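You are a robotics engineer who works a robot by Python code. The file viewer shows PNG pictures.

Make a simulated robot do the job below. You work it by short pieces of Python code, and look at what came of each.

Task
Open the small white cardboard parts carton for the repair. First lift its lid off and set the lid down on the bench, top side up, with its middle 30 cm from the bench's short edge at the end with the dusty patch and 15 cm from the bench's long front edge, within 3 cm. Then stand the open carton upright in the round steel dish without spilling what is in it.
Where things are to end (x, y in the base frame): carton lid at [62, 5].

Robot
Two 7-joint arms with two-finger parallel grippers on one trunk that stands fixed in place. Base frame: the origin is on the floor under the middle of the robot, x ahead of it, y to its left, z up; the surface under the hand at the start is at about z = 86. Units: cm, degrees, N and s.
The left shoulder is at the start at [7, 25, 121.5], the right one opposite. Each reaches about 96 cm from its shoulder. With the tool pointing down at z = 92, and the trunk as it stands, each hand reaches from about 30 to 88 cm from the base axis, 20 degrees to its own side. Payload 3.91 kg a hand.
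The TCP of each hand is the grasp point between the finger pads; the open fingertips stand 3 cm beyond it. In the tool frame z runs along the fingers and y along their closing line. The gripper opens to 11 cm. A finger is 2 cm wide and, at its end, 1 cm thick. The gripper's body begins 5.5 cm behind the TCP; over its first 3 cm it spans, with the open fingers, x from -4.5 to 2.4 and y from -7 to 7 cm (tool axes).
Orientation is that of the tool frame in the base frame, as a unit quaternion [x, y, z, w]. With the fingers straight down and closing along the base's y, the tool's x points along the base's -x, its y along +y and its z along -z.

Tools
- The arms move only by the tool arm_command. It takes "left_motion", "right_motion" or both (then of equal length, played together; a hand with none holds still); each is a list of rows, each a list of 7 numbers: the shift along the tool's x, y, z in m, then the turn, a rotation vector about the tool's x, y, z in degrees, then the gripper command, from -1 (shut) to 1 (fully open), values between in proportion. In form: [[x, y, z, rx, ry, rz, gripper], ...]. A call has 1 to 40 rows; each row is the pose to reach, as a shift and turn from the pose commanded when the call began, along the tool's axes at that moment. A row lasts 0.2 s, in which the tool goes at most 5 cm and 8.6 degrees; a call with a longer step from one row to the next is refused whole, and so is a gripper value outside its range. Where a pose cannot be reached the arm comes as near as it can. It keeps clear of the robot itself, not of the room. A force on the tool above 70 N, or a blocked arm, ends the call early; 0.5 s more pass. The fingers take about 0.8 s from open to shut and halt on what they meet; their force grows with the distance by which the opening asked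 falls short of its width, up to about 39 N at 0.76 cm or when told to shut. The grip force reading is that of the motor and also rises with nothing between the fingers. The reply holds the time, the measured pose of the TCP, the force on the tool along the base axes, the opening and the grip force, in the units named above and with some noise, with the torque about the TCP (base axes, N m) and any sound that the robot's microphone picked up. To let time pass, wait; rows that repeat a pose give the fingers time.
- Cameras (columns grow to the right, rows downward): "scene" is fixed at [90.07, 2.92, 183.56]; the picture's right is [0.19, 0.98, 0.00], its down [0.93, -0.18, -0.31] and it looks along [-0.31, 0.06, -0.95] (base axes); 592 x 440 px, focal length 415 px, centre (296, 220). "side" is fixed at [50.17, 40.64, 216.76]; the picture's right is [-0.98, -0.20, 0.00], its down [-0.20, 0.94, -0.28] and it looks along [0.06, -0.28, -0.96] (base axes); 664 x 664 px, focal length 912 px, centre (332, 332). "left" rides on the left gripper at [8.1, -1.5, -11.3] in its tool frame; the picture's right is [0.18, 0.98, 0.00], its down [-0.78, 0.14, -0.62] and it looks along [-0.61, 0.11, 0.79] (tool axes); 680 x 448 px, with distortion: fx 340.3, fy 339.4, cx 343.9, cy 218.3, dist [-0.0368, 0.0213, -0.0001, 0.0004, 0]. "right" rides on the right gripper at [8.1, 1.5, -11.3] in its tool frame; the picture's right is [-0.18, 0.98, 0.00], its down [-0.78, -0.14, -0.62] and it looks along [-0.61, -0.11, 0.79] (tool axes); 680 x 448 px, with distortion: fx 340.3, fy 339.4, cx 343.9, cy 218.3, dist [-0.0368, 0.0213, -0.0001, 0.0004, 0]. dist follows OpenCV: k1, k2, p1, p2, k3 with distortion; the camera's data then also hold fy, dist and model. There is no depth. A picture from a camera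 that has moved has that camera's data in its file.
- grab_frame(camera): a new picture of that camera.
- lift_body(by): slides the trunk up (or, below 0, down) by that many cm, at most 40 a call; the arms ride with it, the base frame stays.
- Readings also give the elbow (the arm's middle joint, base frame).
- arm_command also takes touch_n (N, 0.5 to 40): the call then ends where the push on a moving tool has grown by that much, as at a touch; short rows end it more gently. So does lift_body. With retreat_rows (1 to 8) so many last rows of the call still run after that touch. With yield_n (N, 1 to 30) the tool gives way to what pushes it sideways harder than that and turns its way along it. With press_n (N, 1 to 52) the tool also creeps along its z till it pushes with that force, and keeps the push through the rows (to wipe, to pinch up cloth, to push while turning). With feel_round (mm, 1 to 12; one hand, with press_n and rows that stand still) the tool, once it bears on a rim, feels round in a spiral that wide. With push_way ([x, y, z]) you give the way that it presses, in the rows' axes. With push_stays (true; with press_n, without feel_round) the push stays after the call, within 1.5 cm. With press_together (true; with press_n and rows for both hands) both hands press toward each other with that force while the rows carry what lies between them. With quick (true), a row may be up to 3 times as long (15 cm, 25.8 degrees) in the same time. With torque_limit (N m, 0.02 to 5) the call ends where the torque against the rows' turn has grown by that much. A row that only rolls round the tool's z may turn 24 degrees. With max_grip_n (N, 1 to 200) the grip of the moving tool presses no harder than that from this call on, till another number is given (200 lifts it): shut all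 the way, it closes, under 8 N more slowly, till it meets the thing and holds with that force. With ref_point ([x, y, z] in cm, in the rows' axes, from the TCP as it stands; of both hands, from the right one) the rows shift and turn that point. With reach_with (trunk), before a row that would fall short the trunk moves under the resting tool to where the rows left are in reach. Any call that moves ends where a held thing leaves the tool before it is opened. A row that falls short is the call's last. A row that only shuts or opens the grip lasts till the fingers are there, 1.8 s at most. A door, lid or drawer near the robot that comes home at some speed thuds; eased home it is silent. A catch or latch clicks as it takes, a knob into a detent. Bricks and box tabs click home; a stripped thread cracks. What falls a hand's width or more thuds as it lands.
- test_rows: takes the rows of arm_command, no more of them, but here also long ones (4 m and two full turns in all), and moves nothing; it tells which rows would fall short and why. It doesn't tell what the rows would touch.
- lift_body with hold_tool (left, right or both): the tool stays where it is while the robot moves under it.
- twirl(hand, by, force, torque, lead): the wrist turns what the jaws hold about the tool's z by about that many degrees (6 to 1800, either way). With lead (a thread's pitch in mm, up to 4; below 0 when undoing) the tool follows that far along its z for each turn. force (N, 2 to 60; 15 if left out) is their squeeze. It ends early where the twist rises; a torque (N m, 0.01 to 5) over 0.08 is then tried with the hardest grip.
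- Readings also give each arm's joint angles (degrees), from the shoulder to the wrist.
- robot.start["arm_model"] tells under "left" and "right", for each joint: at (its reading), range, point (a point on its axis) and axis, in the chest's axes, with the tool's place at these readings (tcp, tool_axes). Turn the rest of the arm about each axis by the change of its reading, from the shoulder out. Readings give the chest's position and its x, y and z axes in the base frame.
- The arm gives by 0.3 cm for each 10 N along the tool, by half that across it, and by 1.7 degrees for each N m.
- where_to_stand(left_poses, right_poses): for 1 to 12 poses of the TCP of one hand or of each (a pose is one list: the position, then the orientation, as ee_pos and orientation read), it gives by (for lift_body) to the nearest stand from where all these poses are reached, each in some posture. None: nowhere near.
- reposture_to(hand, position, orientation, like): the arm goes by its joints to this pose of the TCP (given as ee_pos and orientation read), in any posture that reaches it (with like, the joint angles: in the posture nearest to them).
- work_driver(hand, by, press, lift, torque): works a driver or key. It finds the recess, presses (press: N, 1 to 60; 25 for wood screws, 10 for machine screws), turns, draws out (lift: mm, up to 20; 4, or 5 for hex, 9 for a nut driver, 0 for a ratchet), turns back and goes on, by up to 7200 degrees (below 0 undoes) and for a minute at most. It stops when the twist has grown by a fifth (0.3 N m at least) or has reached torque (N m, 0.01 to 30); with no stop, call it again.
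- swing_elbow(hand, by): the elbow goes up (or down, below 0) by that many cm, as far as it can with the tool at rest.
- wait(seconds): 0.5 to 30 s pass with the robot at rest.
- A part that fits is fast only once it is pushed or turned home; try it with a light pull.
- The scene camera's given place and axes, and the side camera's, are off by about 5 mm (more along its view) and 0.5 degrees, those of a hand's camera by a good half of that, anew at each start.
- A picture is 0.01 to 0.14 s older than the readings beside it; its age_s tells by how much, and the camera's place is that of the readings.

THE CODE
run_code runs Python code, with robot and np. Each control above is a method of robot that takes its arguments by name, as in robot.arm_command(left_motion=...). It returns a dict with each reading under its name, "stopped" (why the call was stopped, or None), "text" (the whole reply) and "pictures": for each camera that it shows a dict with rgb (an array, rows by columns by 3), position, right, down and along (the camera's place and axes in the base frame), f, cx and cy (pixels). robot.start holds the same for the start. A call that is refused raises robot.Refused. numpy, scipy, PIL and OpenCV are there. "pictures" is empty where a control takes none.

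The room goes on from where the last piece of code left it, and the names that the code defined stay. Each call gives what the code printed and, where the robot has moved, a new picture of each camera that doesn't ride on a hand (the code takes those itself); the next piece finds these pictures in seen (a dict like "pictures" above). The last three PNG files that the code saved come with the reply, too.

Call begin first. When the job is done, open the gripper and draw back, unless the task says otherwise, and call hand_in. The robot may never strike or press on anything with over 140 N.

Request:
begin()

```text
The code runs in /workdir/runs/start0.
time_s: 0.0
left_ee_pos: [43.95, 30.32, 113.02]
left_orientation: [0.0, 1.0, -0.001, -0.001]
left_ft_force: [0.3, 0.3, -0.1]
left_wrist_torque: [0.0, 0.02, 0.03]
left_opening: 11.01
left_grasp_force: 0.1
left_joint angles: [71.5, 61.1, -48.8, 126.5, 97.7, -115.1, 63.9]
left_elbow: [27.06, 59.34, 116.11]
right_ee_pos: [68.18, -11.97, 109.88]
right_orientation: [0.0, 1.0, 0.0, -0.001]
right_ft_force: [0.8, 0.2, 0.1]
right_wrist_torque: [0.02, -0.01, -0.01]
right_opening: 10.99
right_grasp_force: 0.0
right_joint angles: [89.9, 24.4, -78.0, 77.5, -92.8, 101.6, -127.3]
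right_elbow: [44.41, -39.69, 121.94]
trunk travel left (down, up): [-65.0, 29.0]
chest position: [0.56, 0.01, 121.51]
chest axes: [[1.0, 0.0004, -0.004], [-0.0004, 1.0, -0.0008], [0.004, 0.0009, 1.0]]
at 0 s; pictures: scene, side
```

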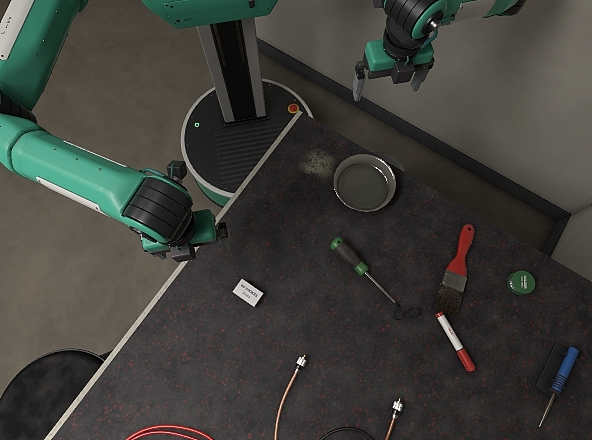

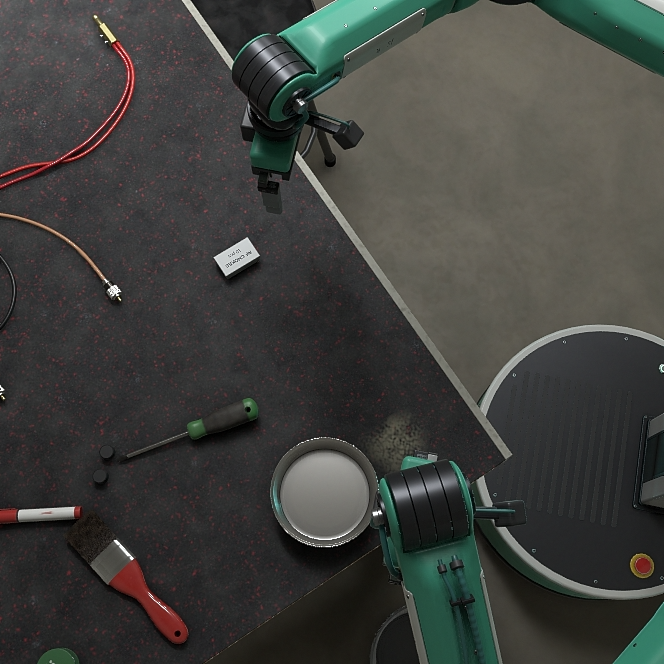

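```python
import numpy as np, cv2
from PIL import Image
from scipy.spatial.transform import Rotation as R
print(robot.start.keys())
P=robot.start['pictures']
for k,v in P.items(): print(k,{a:(b if a!='rgb' else b.shape) for a,b in v.items()})
def ray(p,u,v):
    x=(u-p['cx'])/p['f']; y=(v-p['cy'])/p.get('fy',p['f'])
    if p.get('dist') is not None:
        K=np.array([[p['f'],0,p['cx']],[0,p.get('fy',p['f']),p['cy']],[0,0,1]])
        x,y=cv2.undistortPoints(np.array([[[u,v]]],float),K,np.array(p['dist'],float))[0,0]
    d=np.array(p['along'])+x*np.array(p['right'])+y*np.array(p['down'])
    return np.array(p['position'],float),d/np.linalg.norm(d)
def onz(p,u,v,z):
    o,d=ray(p,u,v); return o+d*(z-o[2])/d[2]
def tri(obs):
    A=np.zeros((3,3));b=np.zeros(3)
    for p,u,v in obs:
        o,d=ray(p,u,v);M=np.eye(3)-np.outer(d,d);A+=M;b+=M@o
    X=np.linalg.solve(A,b)
    return X,[round(float(np.linalg.norm(np.cross(X-ray(*q)[0],ray(*q)[1]))),2) for q in obs]
def proj(p,X):
    X=np.array(X,float)-np.array(p['position'])
    c=np.array([X@np.array(p['right']),X@np.array(p['down']),X@np.array(p['along'])])
    K=np.array([[p['f'],0,p['cx']],[0,p.get('fy',p['f']),p['cy']],[0,0,1]])
    d=np.array(p['dist'],float) if p.get('dist') is not None else np.zeros(5)
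    return cv2.projectPoints(c[None],np.zeros(3),np.zeros(3),K,d)[0][0,0]
def crop(p,u0,v0,u1,v1,s,name):
    im=Image.fromarray(p['rgb']).crop((u0,v0,u1,v1)).resize(((u1-u0)*s,(v1-v0)*s),Image.BICUBIC); im.save(name)
crop(P['side'],200,220,280,300,10,'a.png')
crop(P['scene'],215,260,285,330,10,'b.png')
r=robot.grab_frame(camera='right'); print(r['text']); Image.fromarray(r['pictures']['right']['rgb']).save('r.png')
print('corner',tri([(P['scene'],301,111),(P['side'],512,456)]))
print('carton',tri([(P['scene'],248,292),(P['side'],236,257)]))
print('dish',tri([(P['scene'],365,182),(P['side'],326,492)]))
print(robot.start['arm_model'])
```

```text
dict_keys(['stopped', 'text', 'time_s', 'left_ee_pos', 'left_orientation', 'left_ft_force', 'left_wrist_torque', 'left_opening', 'left_grasp_force', 'left_joint angles', 'left_elbow', 'right_ee_pos', 'right_orientation', 'right_ft_force', 'right_wrist_torque', 'right_opening', 'right_grasp_force', 'right_joint angles', 'right_elbow', 'trunk travel left (down, up)', 'chest position', 'chest axes', 'pictures', 'arm_model'])
scene {'position': array([ 90.07,   2.92, 183.56]), 'right': array([0.1901, 0.9818, 0.    ]), 'down': array([ 0.9328, -0.1807, -0.3117]), 'along': array([-0.3061,  0.0593, -0.9502]), 'f': 414.7, 'cx': 296.0, 'cy': 220.0, 'age_s': 0.063, 'rgb': (440, 592, 3)}
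right {'position': array([ 60.28, -10.57, 121.23]), 'right': array([ 0.1778,  0.9841, -0.0016]), 'down': array([ 0.7769, -0.1394,  0.614 ]), 'along': array([ 0.604 , -0.1103, -0.7893]), 'f': 340.3, 'cx': 343.9, 'cy': 218.3, 'fy': 339.4, 'dist': array([-0.0368,  0.0213, -0.0001,  0.0004,  0.    ]), 'model': 'radial', 'age_s': 0.027, 'rgb': (448, 680, 3)}
left {'position': array([ 35.86,  28.87, 124.38]), 'right': array([-0.1792,  0.9838, -0.0017]), 'down': array([0.7758, 0.1424, 0.6146]), 'along': array([ 0.6049,  0.1088, -0.7888]), 'f': 340.3, 'cx': 343.9, 'cy': 218.3, 'fy': 339.4, 'dist': array([-0.0368,  0.0213, -0.0001,  0.0004,  0.    ]), 'model': 'radial', 'age_s': 0.047, 'rgb': (448, 680, 3)}
side {'position': array([ 50.17,  40.64, 216.76]), 'right': array([-0.9789, -0.2043,  0.    ]), 'down': array([-0.1959,  0.9386, -0.2839]), 'along': array([ 0.058 , -0.2779, -0.9589]), 'f': 912.2, 'cx': 332.0, 'cy': 332.0, 'age_s': 0.106, 'rgb': (664, 664, 3)}
taken
corner (array([29.24146404, 15.99284495, 87.44180883]), [0.08, 0.08])
carton (array([74.39969263, -5.12933446, 88.56359837]), [0.07, 0.07])
dish (array([53.97469525, 26.7931938 , 91.30833368]), [0.1, 0.1])
{'left': {'at': [71.54, 61.11, -48.77, 126.48, 97.74, -115.14, 63.9], 'range': [[-66.0, 170.0], [-23.0, 147.0], [-147.0, 147.0], [2.0, 144.0], [-164.0, 164.0], [-115.0, 115.0], [-172.0, 172.0]], 'point': [[6.51, 17.34, 0.07], [6.51, 24.9, 0.08], [12.02, 35.41, -1.72], [26.53, 59.2, -5.1], [32.94, 50.55, 0.21], [42.9, 30.09, 10.95], [42.94, 30.09, 5.45]], 'axis': [[0.0, -1.0, -0.0008], [0.3129, -0.0008, 0.9498], [-0.4588, -0.8757, 0.1504], [0.3128, -0.3176, -0.8952], [-0.3959, 0.8131, -0.4268], [-0.8977, -0.4406, -0.0069], [-0.0072, -0.001, 1.0]], 'slides': [False, False, False, False, False, False, False], 'tcp':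 [43.04, 30.11, -8.05], 'tool_axes': [[-1.0, -0.0007, -0.0072], [-0.0007, 1.0, 0.001], [0.0072, 0.001, -1.0]]}, 'right': {'at': [89.91, 24.42, -77.98, 77.48, -92.84, 101.57, -127.27], 'range': [[-66.0, 170.0], [-23.0, 147.0], [-147.0, 147.0], [2.0, 144.0], [-164.0, 164.0], [-115.0, 115.0], [-172.0, 172.0]], 'point': [[6.51, -17.54, 0.04], [6.51, -25.1, 0.04], [17.44, -30.06, 0.06], [43.74, -39.86, 0.54], [52.35, -31.82, 2.88], [67.23, -12.2, 8.05], [67.27, -12.2, 2.55]], 'axis': [[0.0, -1.0, -0.0008], [0.0025, 0.0008, -1.0], [0.9106, -0.4134, 0.0019], [-0.0885, -0.1905, 0.9777], [0.5915, 0.7797, 0.2055], [-0.796, 0.6052, -0.005], [0.0069, 0.0009, -1.0]], 'slides': [False, False, False, False, False, False, False], 'tcp': [67.36, -12.18, -10.95], 'tool_axes': [[-1.0, -0.0005, -0.0069], [-0.0005, 1.0, 0.0009], [0.0069, 0.0009, -1.0]]}}
at 0 s; pictures: a.png, b.png, r.png
```

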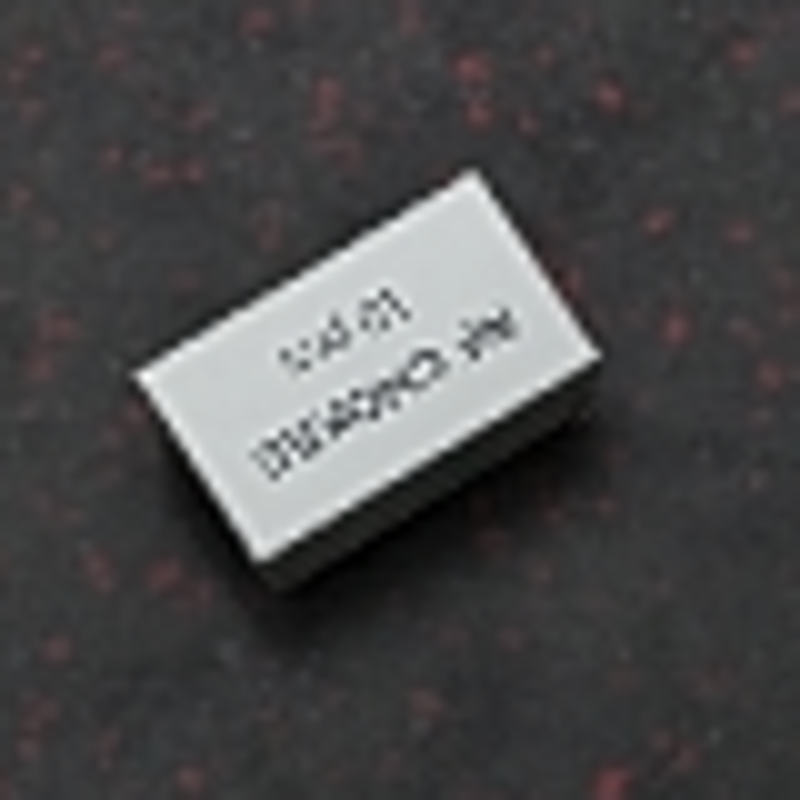

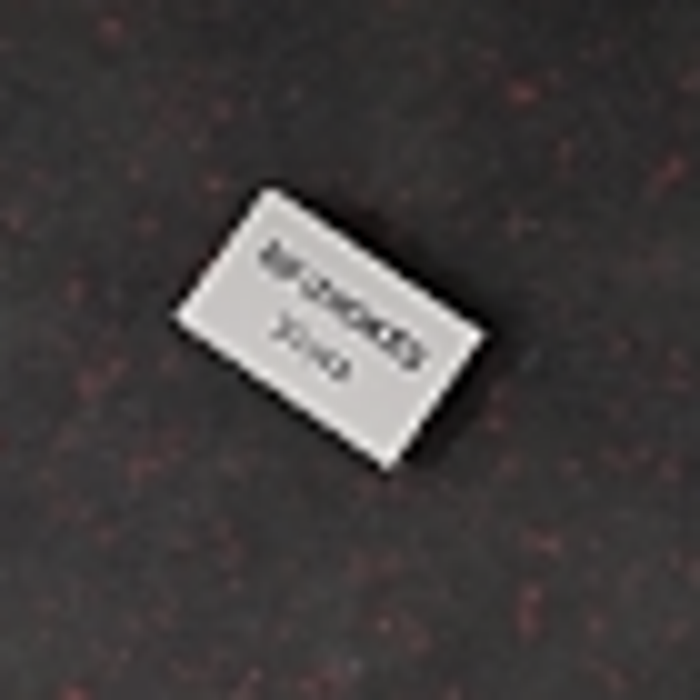

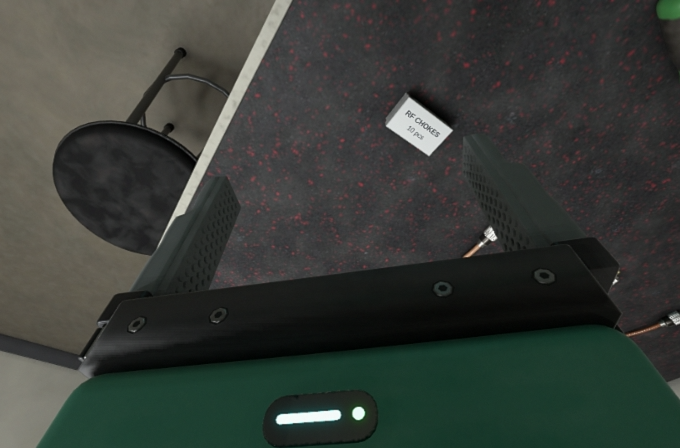

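```python
pr=r['pictures']['right']
crop(pr,375,80,465,170,9,'a.png')
S=[(200+13.3,220+37.4),(200+47.4,220+16.8),(200+60.2,220+35.5),(200+26.0,220+56.4)]
C=[(215+38.8,260+47.2),(215+17.2,260+31.8),(215+27.0,260+18.4),(215+48.8,260+33.4)]
for s,c in zip(S,C):
    print(tri([(P['side'],s[0]-.5,s[1]-.5),(P['scene'],c[0]-.5,c[1]-.5)]))
for z in (86,87):
  print(z,'edge',onz(P['side'],512,456,z),onz(P['side'],183,0,z),onz(P['side'],205,663,z))
  print(onz(P['scene'],301,111,z),onz(P['scene'],44,439,z),onz(P['scene'],591,282,z))
crop(P['side'],250,410,410,570,5,'b.png')
```

```text
(array([77.8609791 , -4.49019682, 88.37290169]), [0.06, 0.06])
(array([73.55251965, -8.73391641, 88.58823499]), [0.1, 0.1])
(array([70.95597863, -6.08305378, 88.78819041]), [0.07, 0.07])
(array([75.24288547, -1.78244907, 88.68072175]), [0.01, 0.01])
86 edge [28.96098029 15.65122332 86.        ] [ 94.36840839 -48.94132961  86.        ] [65.34061412 51.86050667 86.        ]
[28.38540231 16.24970007 86.        ] [ 96.28228609 -52.4525021   86.        ] [86.99560684 74.43540998 86.        ]
87 edge [29.12317836 15.84232745 87.        ] [ 94.0303967  -48.25624755  87.        ] [65.22459535 51.77469673 87.        ]
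[29.01767576 16.11306928 87.        ] [ 96.21860952 -51.88492828  87.        ] [87.02711968 73.70236969 87.        ]
at 0 s; pictures: a.png, b.png
```

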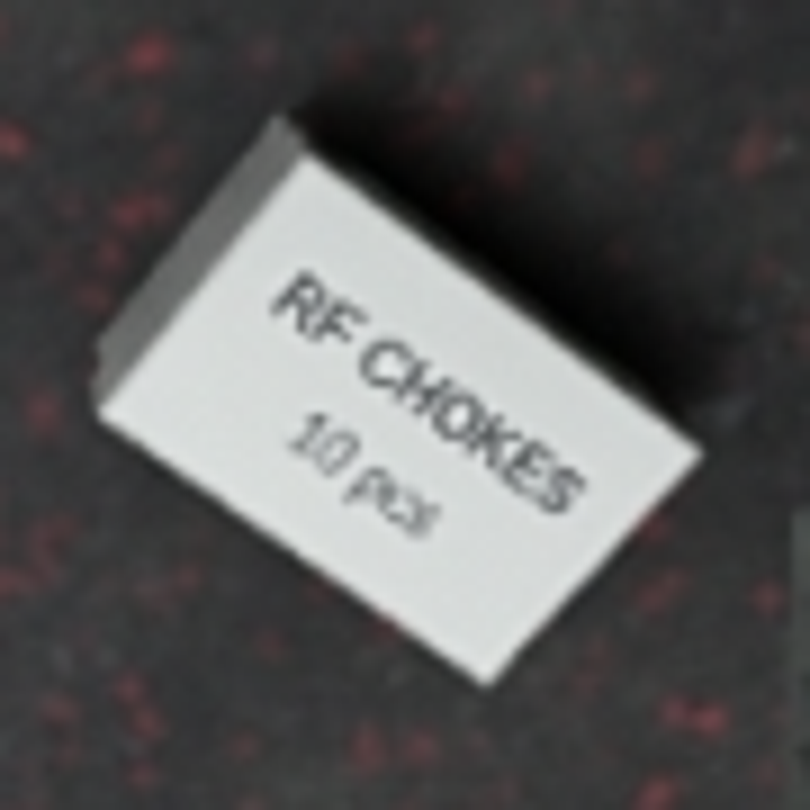

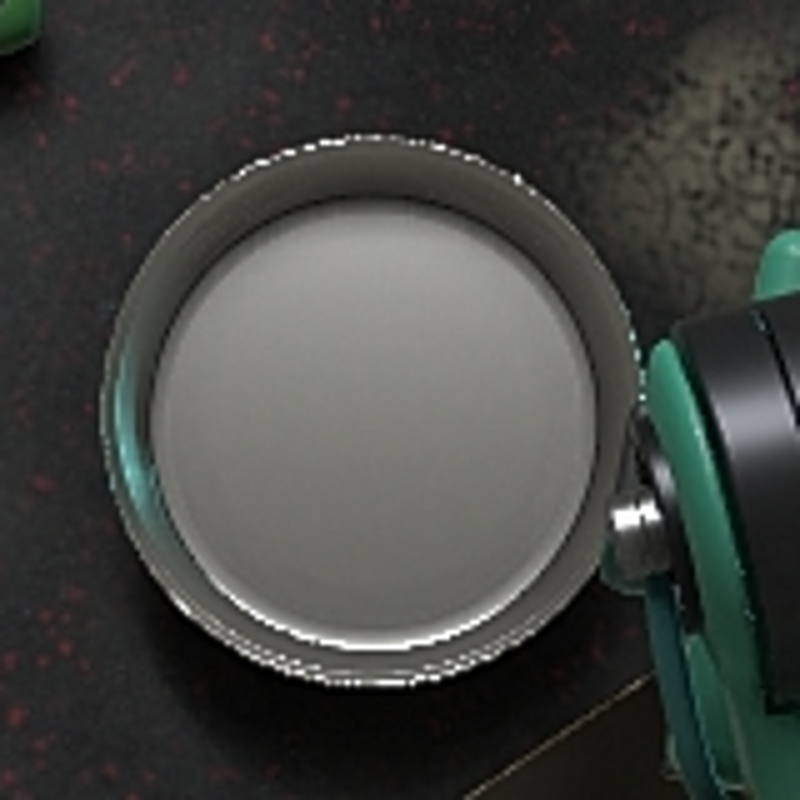

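```python
R0=R.from_quat([0,1,0,0])
def ori(yaw,tilt=0):
    # yaw about base z; tilt>0: fingers point away from camera side
    return R.from_euler('z',yaw,degrees=True)*R.from_euler('y',-tilt,degrees=True)*R0
cmd={h:[np.array(robot.start[h+'_ee_pos'],float),R.from_quat(robot.start[h+'_orientation']),1.0] for h in('left','right')}
last=robot.start
def mkrows(h,pos,rot=None,grip=None,step=3.0,astep=7.0,n=None,hold=0):
    p0,r0,g0=cmd[h]
    rot=r0 if rot is None else rot; g=g0 if grip is None else grip
    d=r0.inv().apply(np.array(pos,float)-p0); rv=(r0.inv()*rot).as_rotvec(degrees=True)
    if n is None: n=int(max(1,np.ceil(np.linalg.norm(d)/step),np.ceil(np.linalg.norm(rv)/astep)))
    rows=[[*(d*i/n/100),*(rv*i/n),g] for i in range(1,n+1)]
    rows+= [rows[-1]]*hold
    return [[float(x) for x in q] for q in rows],rot,g
def rep(r,h):
    print(h,'pos',r[h+'_ee_pos'],'q',r[h+'_orientation'],'F',r[h+'_ft_force'],'T',r[h+'_wrist_torque'],'open',r[h+'_opening'],'gf',r[h+'_grasp_force'],'stop',r['stopped'])
def sync(h,r):
    cmd[h][0]=np.array(r[h+'_ee_pos'],float);cmd[h][1]=R.from_quat(r[h+'_orientation'])
def move(h,pos=None,rot=None,grip=None,step=3.0,astep=7.0,n=None,hold=0,v=False,**kw):
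    global last
    if pos is None: pos=cmd[h][0]
    rows,rot,g=mkrows(h,pos,rot,grip,step,astep,n,hold)
    r=robot.arm_command(**{h+'_motion':rows},**kw); last=r
    cmd[h]=[np.array(pos,float),rot,g]
    if r['stopped'] or np.linalg.norm(np.array(r[h+'_ee_pos'])-pos)>0.6:
        sync(h,r); print(r['text'])
    elif v: print(r['text'])
    else: rep(r,h)
    return r
def test(h,pos,rot):
    rows,_,_=mkrows(h,pos,rot)
    print(robot.test_rows(**{h+'_motion':rows})['text'])
def grab(c,name=None):
    p=robot.grab_frame(camera=c)['pictures'][c]
    if name: Image.fromarray(p['rgb']).save(name)
    return p
CC=np.array([74.4,-5.3])
print(ori(45,30).as_matrix())
u=np.array([1,1])/2**.5; w=np.array([1,-1])/2**.5
test('right',[*(CC-5*u),96],ori(45,30))
test('right',[*CC,92],ori(45,0))
test('right',[*CC,92],ori(-45,0))
test('right',[*(CC-5*w),96],ori(-45,30))
test('right',[*(CC-[5,0]),96],ori(0,30))
test('right',[54,26.8,92],ori(45,0))
test('right',[54,26.8,92],ori(90,0))
test('left',[*CC,92],ori(-45,0))
test('left',[*CC,89],ori(-45,50))
```

```text
[[-6.12372436e-01 -7.07106781e-01  3.53553391e-01]
 [-6.12372436e-01  7.07106781e-01  3.53553391e-01]
 [-5.00000000e-01  2.77555756e-17 -8.66025404e-01]]
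every row is in reach
right hand would fall short: row 7 (row 7: joint 7 at its end (1 is at the shoulder); short by 2.9 cm and 6.0 degrees; another posture of the arm reaches the last pose; with reach_with the robot looks for a place from which the rows are in reach)
every row is in reach
every row is in reach
every row is in reach
every row is in reach
right hand would fall short: row 12, 13, 14, 15 (row 12: joint 7 at its end (1 is at the shoulder); short by 1.8 cm and 4.0 degrees; another posture of the arm reaches the last pose; with reach_with the robot looks for a place from which the rows are in reach)
left hand would fall short: row 16, 17, 18 (row 16: the arm would meet the other arm; short by 0.6 cm and 1.0 degrees; the last pose is in reach with the trunk moved by 10.0 cm; with reach_with the robot looks for a place from which the rows are in reach)
every row is in reach
at 0 s; pictures: scene, side
```

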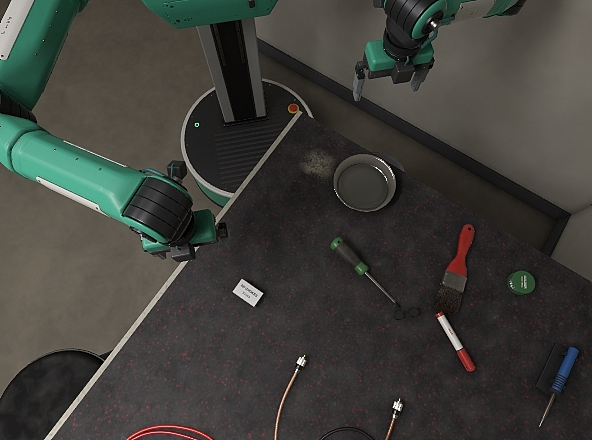

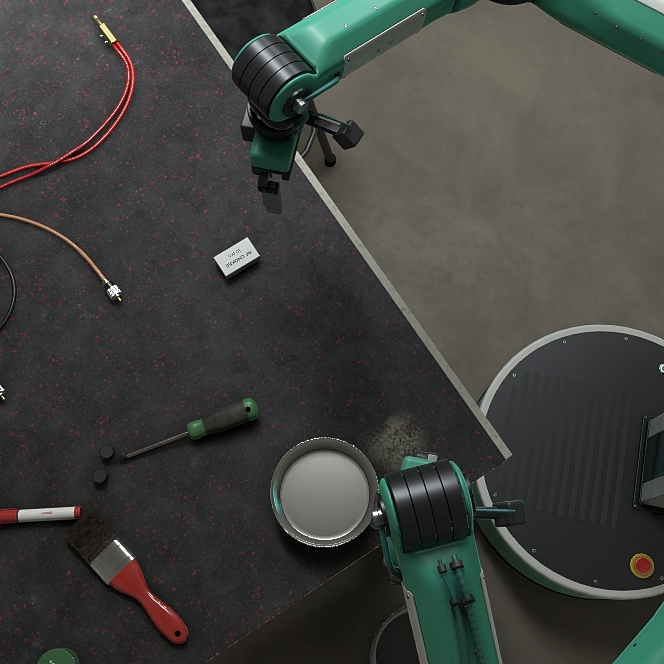

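```python
move('right',[*(CC-4*u),94],ori(40,30),hold=1)
p1=grab('right','r.png')
c=proj(p1,[*CC,87.5]).astype(int);print(c)
crop(p1,c[0]-70,c[1]-70,c[0]+70,c[1]+70,6,'a.png')
```

```text
right pos [71.49, -8.2, 94.14] q [-0.331, 0.907, 0.088, 0.245] F [0.0, 0.3, 0.8] T [0.01, 0.01, 0.0] open 10.99 gf 0.0 stop None
[353 130]
at 3 s; pictures: scene, side, r.png, a.png
```

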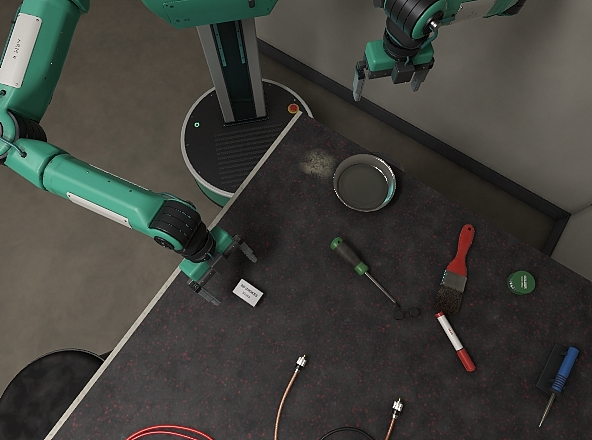

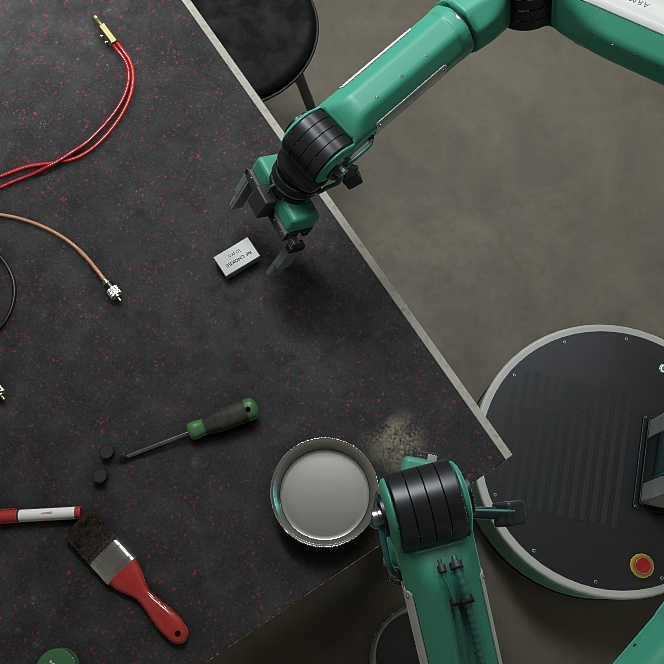

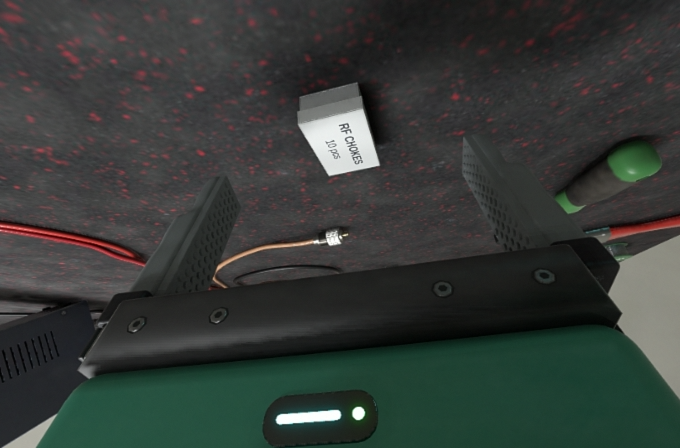

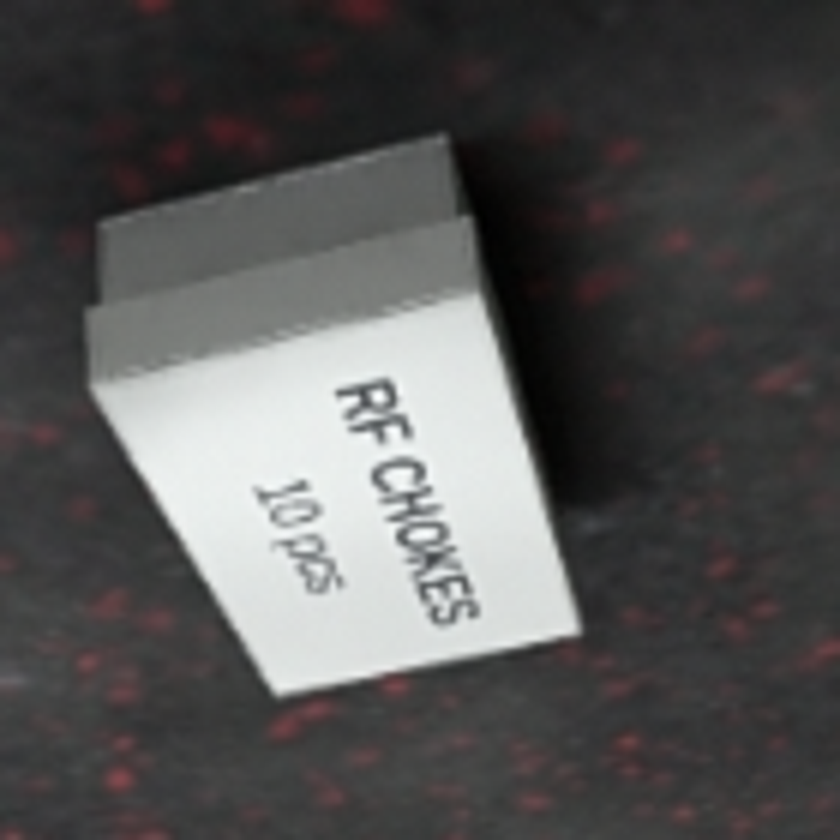

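```python
o1=np.array([c[0]-70,c[1]-70])
f1=lambda x,y:tuple(o1+np.array([x,y])/6-.5)
f0=lambda x,y:tuple(np.array([375,80])+np.array([x,y])/9-.5)
pairs=[((95,413),(91,388)),((306,152),(482,292)),((706,455),(583,633)),((488,689),(276,698))]
T=[]
for a,b in pairs:
    X=tri([(pr,*f0(*a)),(p1,*f1(*b))]);print(X);T.append(X[0])
T=np.array(T);print(T.mean(0),[np.linalg.norm(T[i]-T[(i+1)%4]) for i in range(4)])
def zat(p,uv,xy):
    o,d=ray(p,*uv);t=(np.array(xy)-o[:2])@d[:2]/(d[:2]@d[:2]);return o+t*d
print('skirt',zat(p1,f1(86,309),T[0][:2]),zat(p1,f1(471,214),T[1][:2]))
print('foot',zat(p1,f1(98,221),T[0][:2]+[0,.2]),zat(p1,f1(446,132),T[1][:2]+[.2,0]))
print(tri([(pr,*f0(279,114)),(p1,*f1(446,132))]))
print(last['text'])
```

```text
(array([74.48617889, -8.90466434, 88.15402608]), [0.04, 0.04])
(array([71.96958151, -6.36975145, 88.10076343]), [0.02, 0.02])
(array([76.26418107, -2.06555294, 88.0414403 ]), [0.02, 0.02])
(array([78.82134368, -4.62210332, 88.08497185]), [0.03, 0.03])
[75.38532128 -5.49051801 88.09530041] [np.float64(3.5723777332378504), np.float64(6.080561605991524), np.float64(3.6162031747288106), np.float64(6.094157136624926)]
skirt [74.47572749 -8.8828662  87.25782262] [71.95663139 -6.35399837 87.23289244]
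foot [74.49115302 -8.71478636 86.15444413] [72.15295531 -6.34917365 86.11443597]
(array([72.16650355, -6.38495624, 86.13845353]), [0.04, 0.04])
time_s: 3.0
left_ee_pos: [43.95, 30.32, 113.02]
left_orientation: [0.0, 1.0, -0.002, -0.001]
left_ft_force: [0.1, -0.3, 0.8]
left_wrist_torque: [-0.01, 0.01, -0.01]
left_opening: 11.01
left_grasp_force: 0.1
left_joint angles: [71.5, 61.2, -48.8, 126.4, 97.8, -115.1, 63.8]
left_elbow: [27.06, 59.34, 116.11]
right_ee_pos: [71.49, -8.2, 94.14]
right_orientation: [-0.331, 0.907, 0.088, 0.245]
right_ft_force: [0.0, 0.3, 0.8]
right_wrist_torque: [0.01, 0.01, 0.0]
right_opening: 10.99
right_grasp_force: 0.0
right_joint angles: [73.7, 30.6, -81.4, 86.8, -112.9, 60.2, -162.5]
right_elbow: [41.51, -43.73, 112.0]
right joints allow a turn about the tool's z of: [360.0, -10.0]
trunk travel left (down, up): [-65.0, 29.0]
chest position: [0.54, 0.0, 121.51]
chest axes: [[1.0, 0.0, -0.0039], [0.0, 1.0, -0.0007], [0.0039, 0.0007, 1.0]]
at 3 s; pictures: none, as the robot has not moved
```

```python
CC=np.array([75.4,-5.5])
move('right',[*(CC-3*u),98],ori(20,10))
move('right',[*CC,94],ori(-45,0),grip=0.6,hold=2)
p2=grab('right','r.png')
c=proj(p2,[*CC,87.5]).astype(int);print(c);o2=c-70
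crop(p2,c[0]-70,c[1]-70,c[0]+70,c[1]+70,6,'a.png')
for t in T: print((proj(p2,t)-o2+.5)*6)
```

```text
right pos [73.26, -7.7, 98.23] q [-0.173, 0.981, 0.013, 0.087] F [0.8, 0.4, -0.1] T [-0.01, -0.02, 0.03] open 10.99 gf 0.1 stop None
right pos [75.38, -5.74, 94.2] q [0.38, 0.925, -0.001, 0.001] F [-0.4, 0.5, -0.1] T [0.0, 0.02, 0.0] open 8.8 gf 0.0 stop None
[345 133]
[147.13507193 671.8510511 ]
[ 45.8759285  319.77651814]
[746.02045479 195.68608774]
[776.12202324 575.82703308]
at 8 s; pictures: scene, side, r.png, a.png
```

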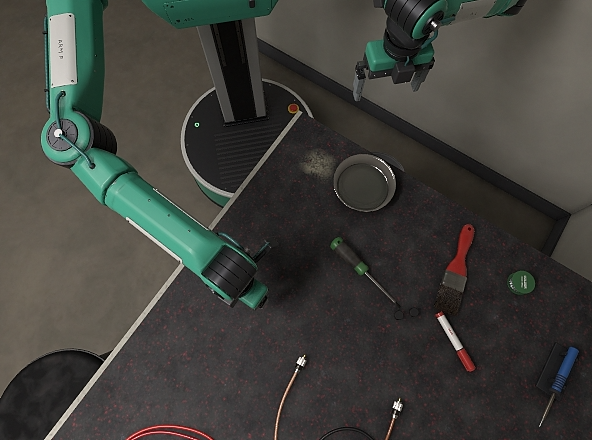

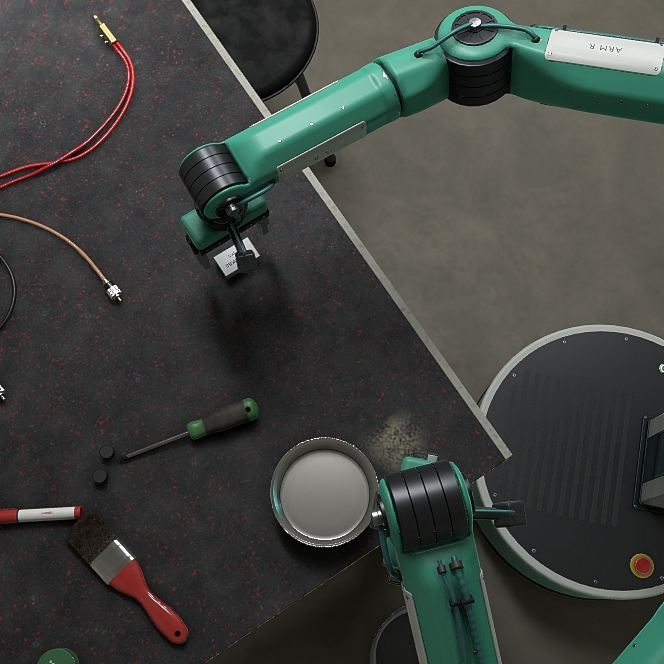

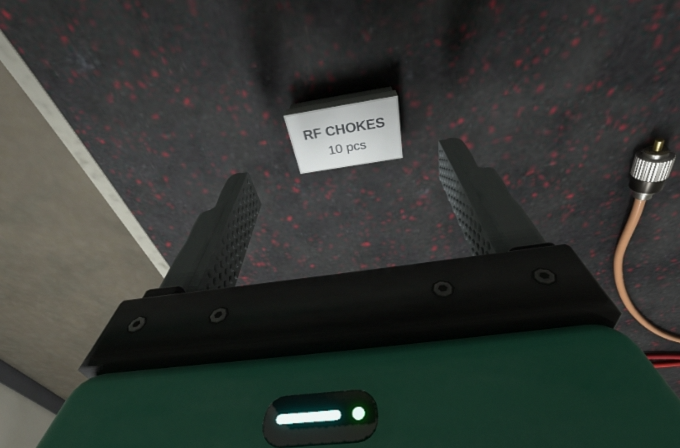

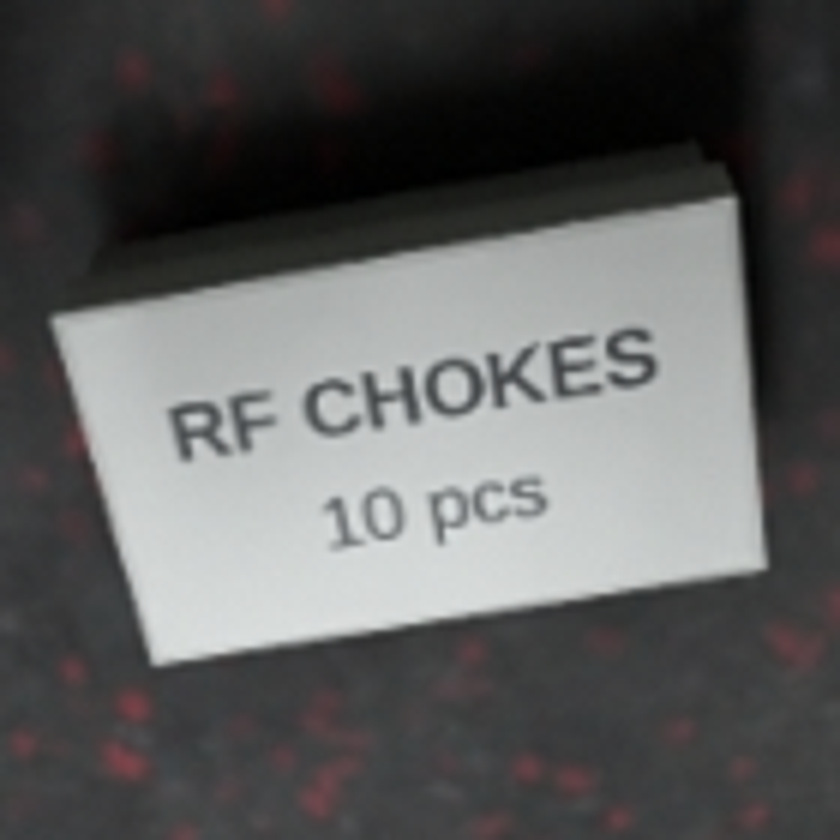

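```python
f2=lambda x,y:tuple(o2+np.array([x,y])/6-.5)
c2=[(153,667),(51,316),(738,195),(768,569)]
T=[]
for (a,b),d in zip(pairs,c2):
    X=tri([(pr,*f0(*a)),(p1,*f1(*b)),(p2,*f2(*d))]);print(X);T.append(X[0])
T=np.array(T);CC=T.mean(0)[:2];print(T.mean(0))
e=(T[2]-T[1])+(T[3]-T[0]);ang=np.degrees(np.arctan2(e[1],e[0]));print(ang)
sync('right',last)
YAW=ang-90
move('right',[*CC,90.2],ori(YAW,0),step=1.5,hold=2)
p3=grab('right','r.png')
r=move('right',cmd['right'][0]-[0,0,1.8],step=0.1,touch_n=2.5)
```

```text
(array([74.52368158, -8.88200197, 88.09392196]), [0.05, 0.04, 0.02])
(array([71.99347144, -6.34713779, 88.05654086]), [0.03, 0.02, 0.01])
(array([76.21936879, -2.0912739 , 88.07899305]), [0.04, 0.02, 0.03])
(array([78.76566055, -4.62988735, 88.1029075 ]), [0.06, 0.01, 0.06])
[75.37554559 -5.48757525 88.08309084]
45.135350033280595
right pos [75.27, -5.33, 90.12] q [0.384, 0.923, 0.002, 0.001] F [-0.2, 0.2, 0.0] T [0.02, -0.01, 0.01] open 8.8 gf 0.1 stop None
time_s: 11.9
left_ee_pos: [43.87, 30.47, 112.93]
left_orientation: [0.0, 1.0, -0.002, -0.001]
left_ft_force: [0.1, -0.7, 0.2]
left_wrist_torque: [0.0, 0.0, 0.02]
left_opening: 11.01
left_grasp_force: 0.1
left_joint angles: [71.5, 61.1, -48.8, 126.5, 97.8, -115.1, 63.9]
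left_elbow: [27.06, 59.34, 116.11]
right_ee_pos: [75.31, -5.45, 89.03]
right_orientation: [0.384, 0.923, 0.001, 0.0]
right_ft_force: [0.0, 0.8, 1.6]
right_wrist_torque: [-0.02, 0.05, 0.02]
right_opening: 8.8
right_grasp_force: 0.0
right_joint angles: [75.8, 7.3, -82.2, 48.5, -104.5, 84.8, -94.0]
right_elbow: [45.81, -28.04, 111.9]
right joints allow a turn about the tool's z of: [270.0, -70.0]
trunk travel left (down, up): [-65.0, 29.0]
chest position: [0.56, 0.16, 121.52]
chest axes: [[1.0, 0.0, -0.0041], [0.0, 1.0, -0.0013], [0.0041, 0.0013, 1.0]]
stopped in row 14 (right hand): the force on the tool changed by as much as was asked; the commanded pose now lies on the row's line, as far along as the tool got
at 12 s; pictures: scene, side, r.png
```

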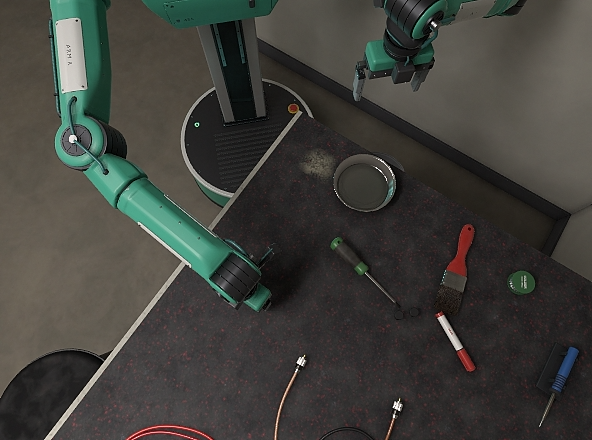

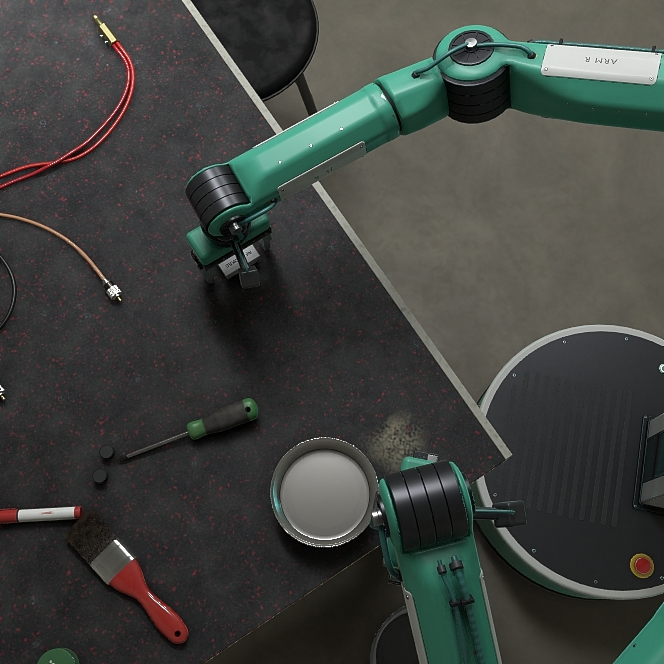

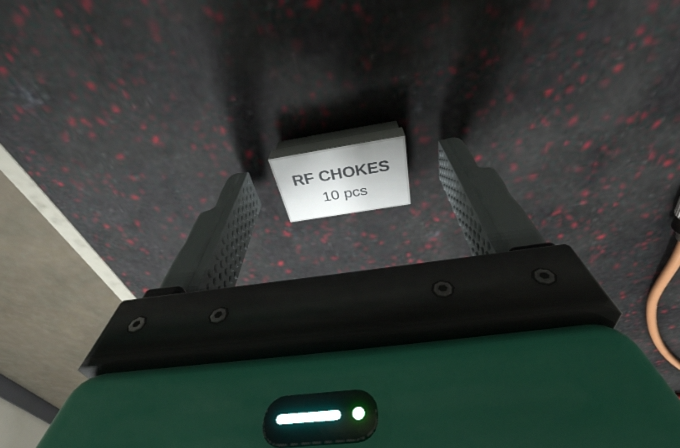

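```python
move('right',[*CC,90.2],step=0.5,hold=1)
move('right',grip=6.9/5.5-1,hold=1)
grab('right','a.png')
move('right',grip=-1,hold=6,max_grip_n=4)
p4=grab('right','r.png')
```

```text
right pos [75.35, -5.39, 90.25] q [0.384, 0.923, 0.002, 0.0] F [0.3, -0.2, -0.1] T [0.01, 0.0, 0.02] open 8.8 gf 0.1 stop None
right pos [75.46, -5.49, 90.29] q [0.384, 0.923, 0.001, 0.0] F [0.1, 0.1, -0.5] T [-0.02, 0.0, 0.01] open 6.9 gf 0.1 stop None
right pos [75.4, -5.34, 90.14] q [0.385, 0.923, -0.001, -0.001] F [0.6, -0.7, -0.3] T [0.0, -0.01, 0.0] open 6.02 gf 3.8 stop None
at 16 s; pictures: scene, side, a.png, r.png
```

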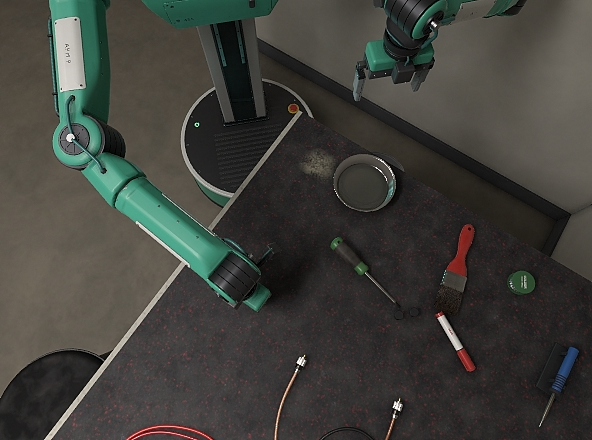

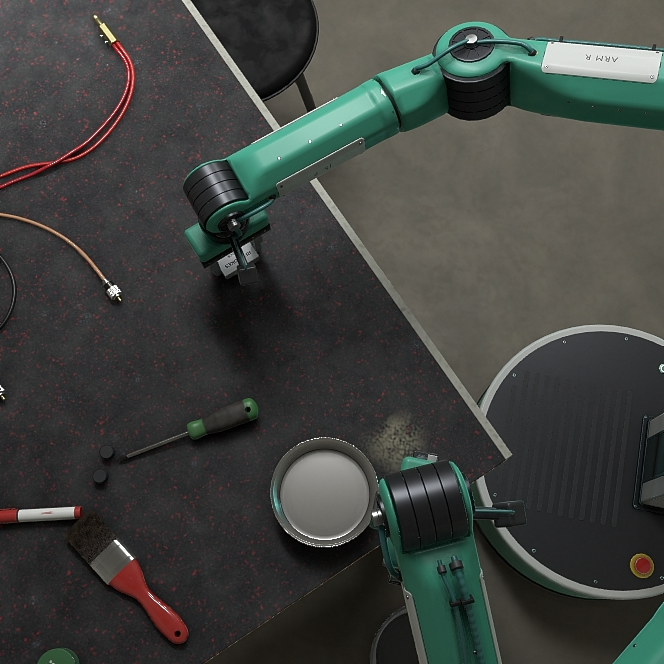

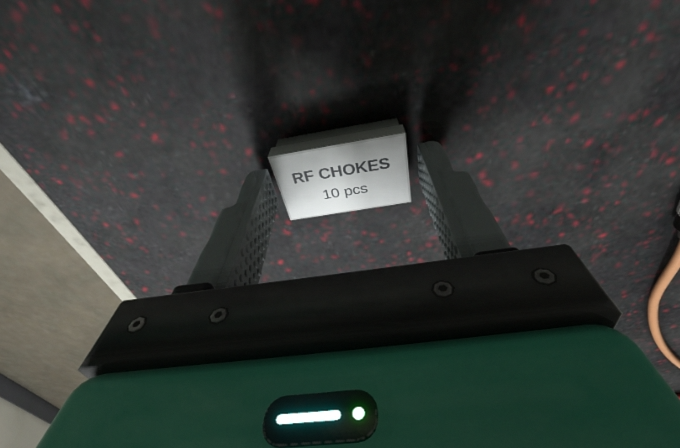

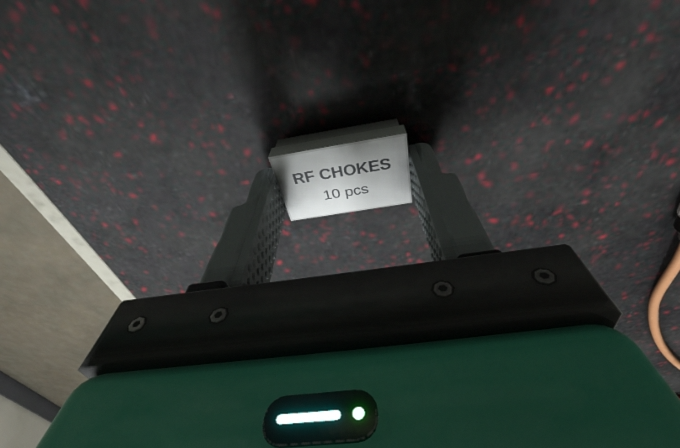

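```python
move('right',cmd['right'][0]+[0,0,1.3],step=0.1,hold=2)
p5=grab('right','r.png')
a=np.vstack([p4['rgb'][90:230,250:430],p5['rgb'][90:230,250:430]])
a=(255*(a/255.)**0.6).astype(np.uint8)
Image.fromarray(a).resize((720,1120),Image.BICUBIC).save('a.png')
```

```text
right pos [75.38, -5.37, 91.52] q [0.385, 0.923, -0.001, -0.001] F [0.4, -0.6, -0.2] T [-0.02, -0.01, -0.01] open 6.02 gf 3.6 stop None
at 19 s; pictures: scene, side, r.png, a.png
```

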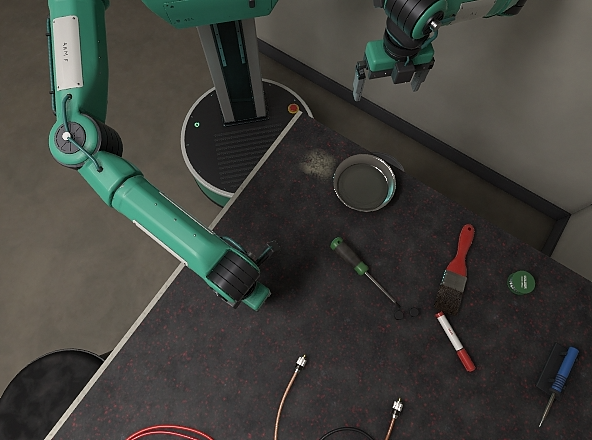

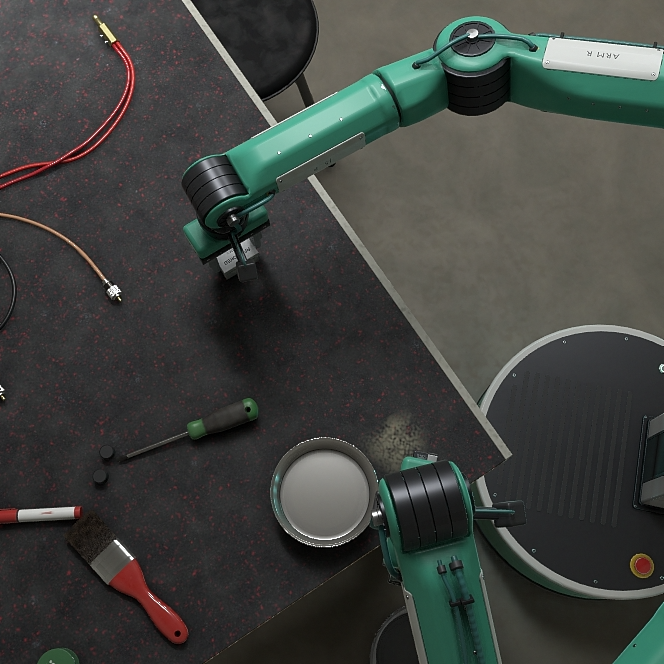

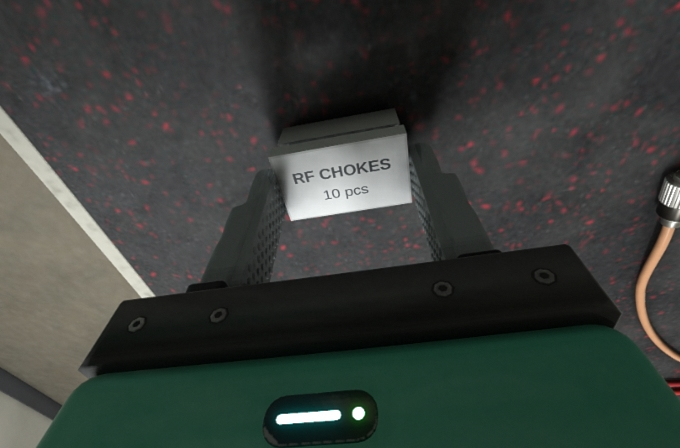

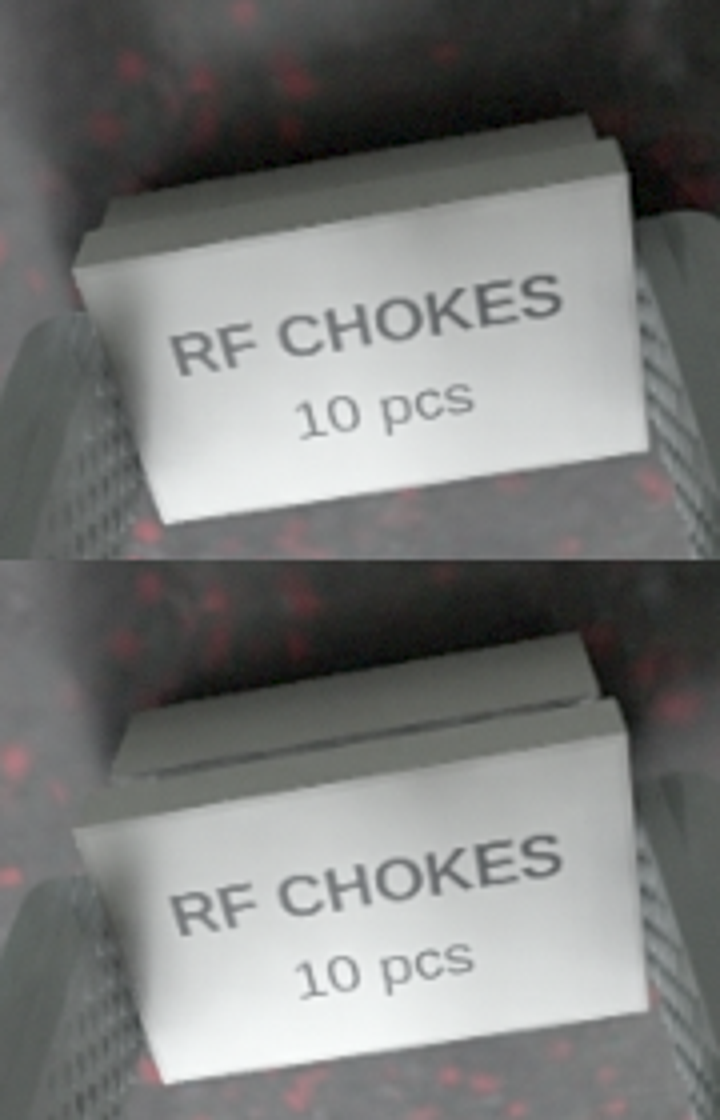

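```python
print('screwdriver end',onz(P['side'],256,407,87))
move('right',cmd['right'][0]+[0,0,4.5],step=0.7)
p6=grab('right','a.png')
move('right',[62,5,95],step=2,hold=1)
p7=grab('right','r.png')
```

```text
screwdriver end [66.47853865 16.3710599  87.        ]
right pos [75.46, -5.17, 95.77] q [0.385, 0.923, -0.001, -0.001] F [0.3, 0.0, 0.7] T [-0.02, 0.01, -0.01] open 6.02 gf 3.9 stop None
right pos [62.13, 4.93, 95.15] q [0.385, 0.923, -0.001, -0.001] F [-0.5, 0.7, 0.3] T [-0.02, 0.0, -0.04] open 6.02 gf 3.6 stop None
at 23 s; pictures: scene, side, a.png, r.png
```

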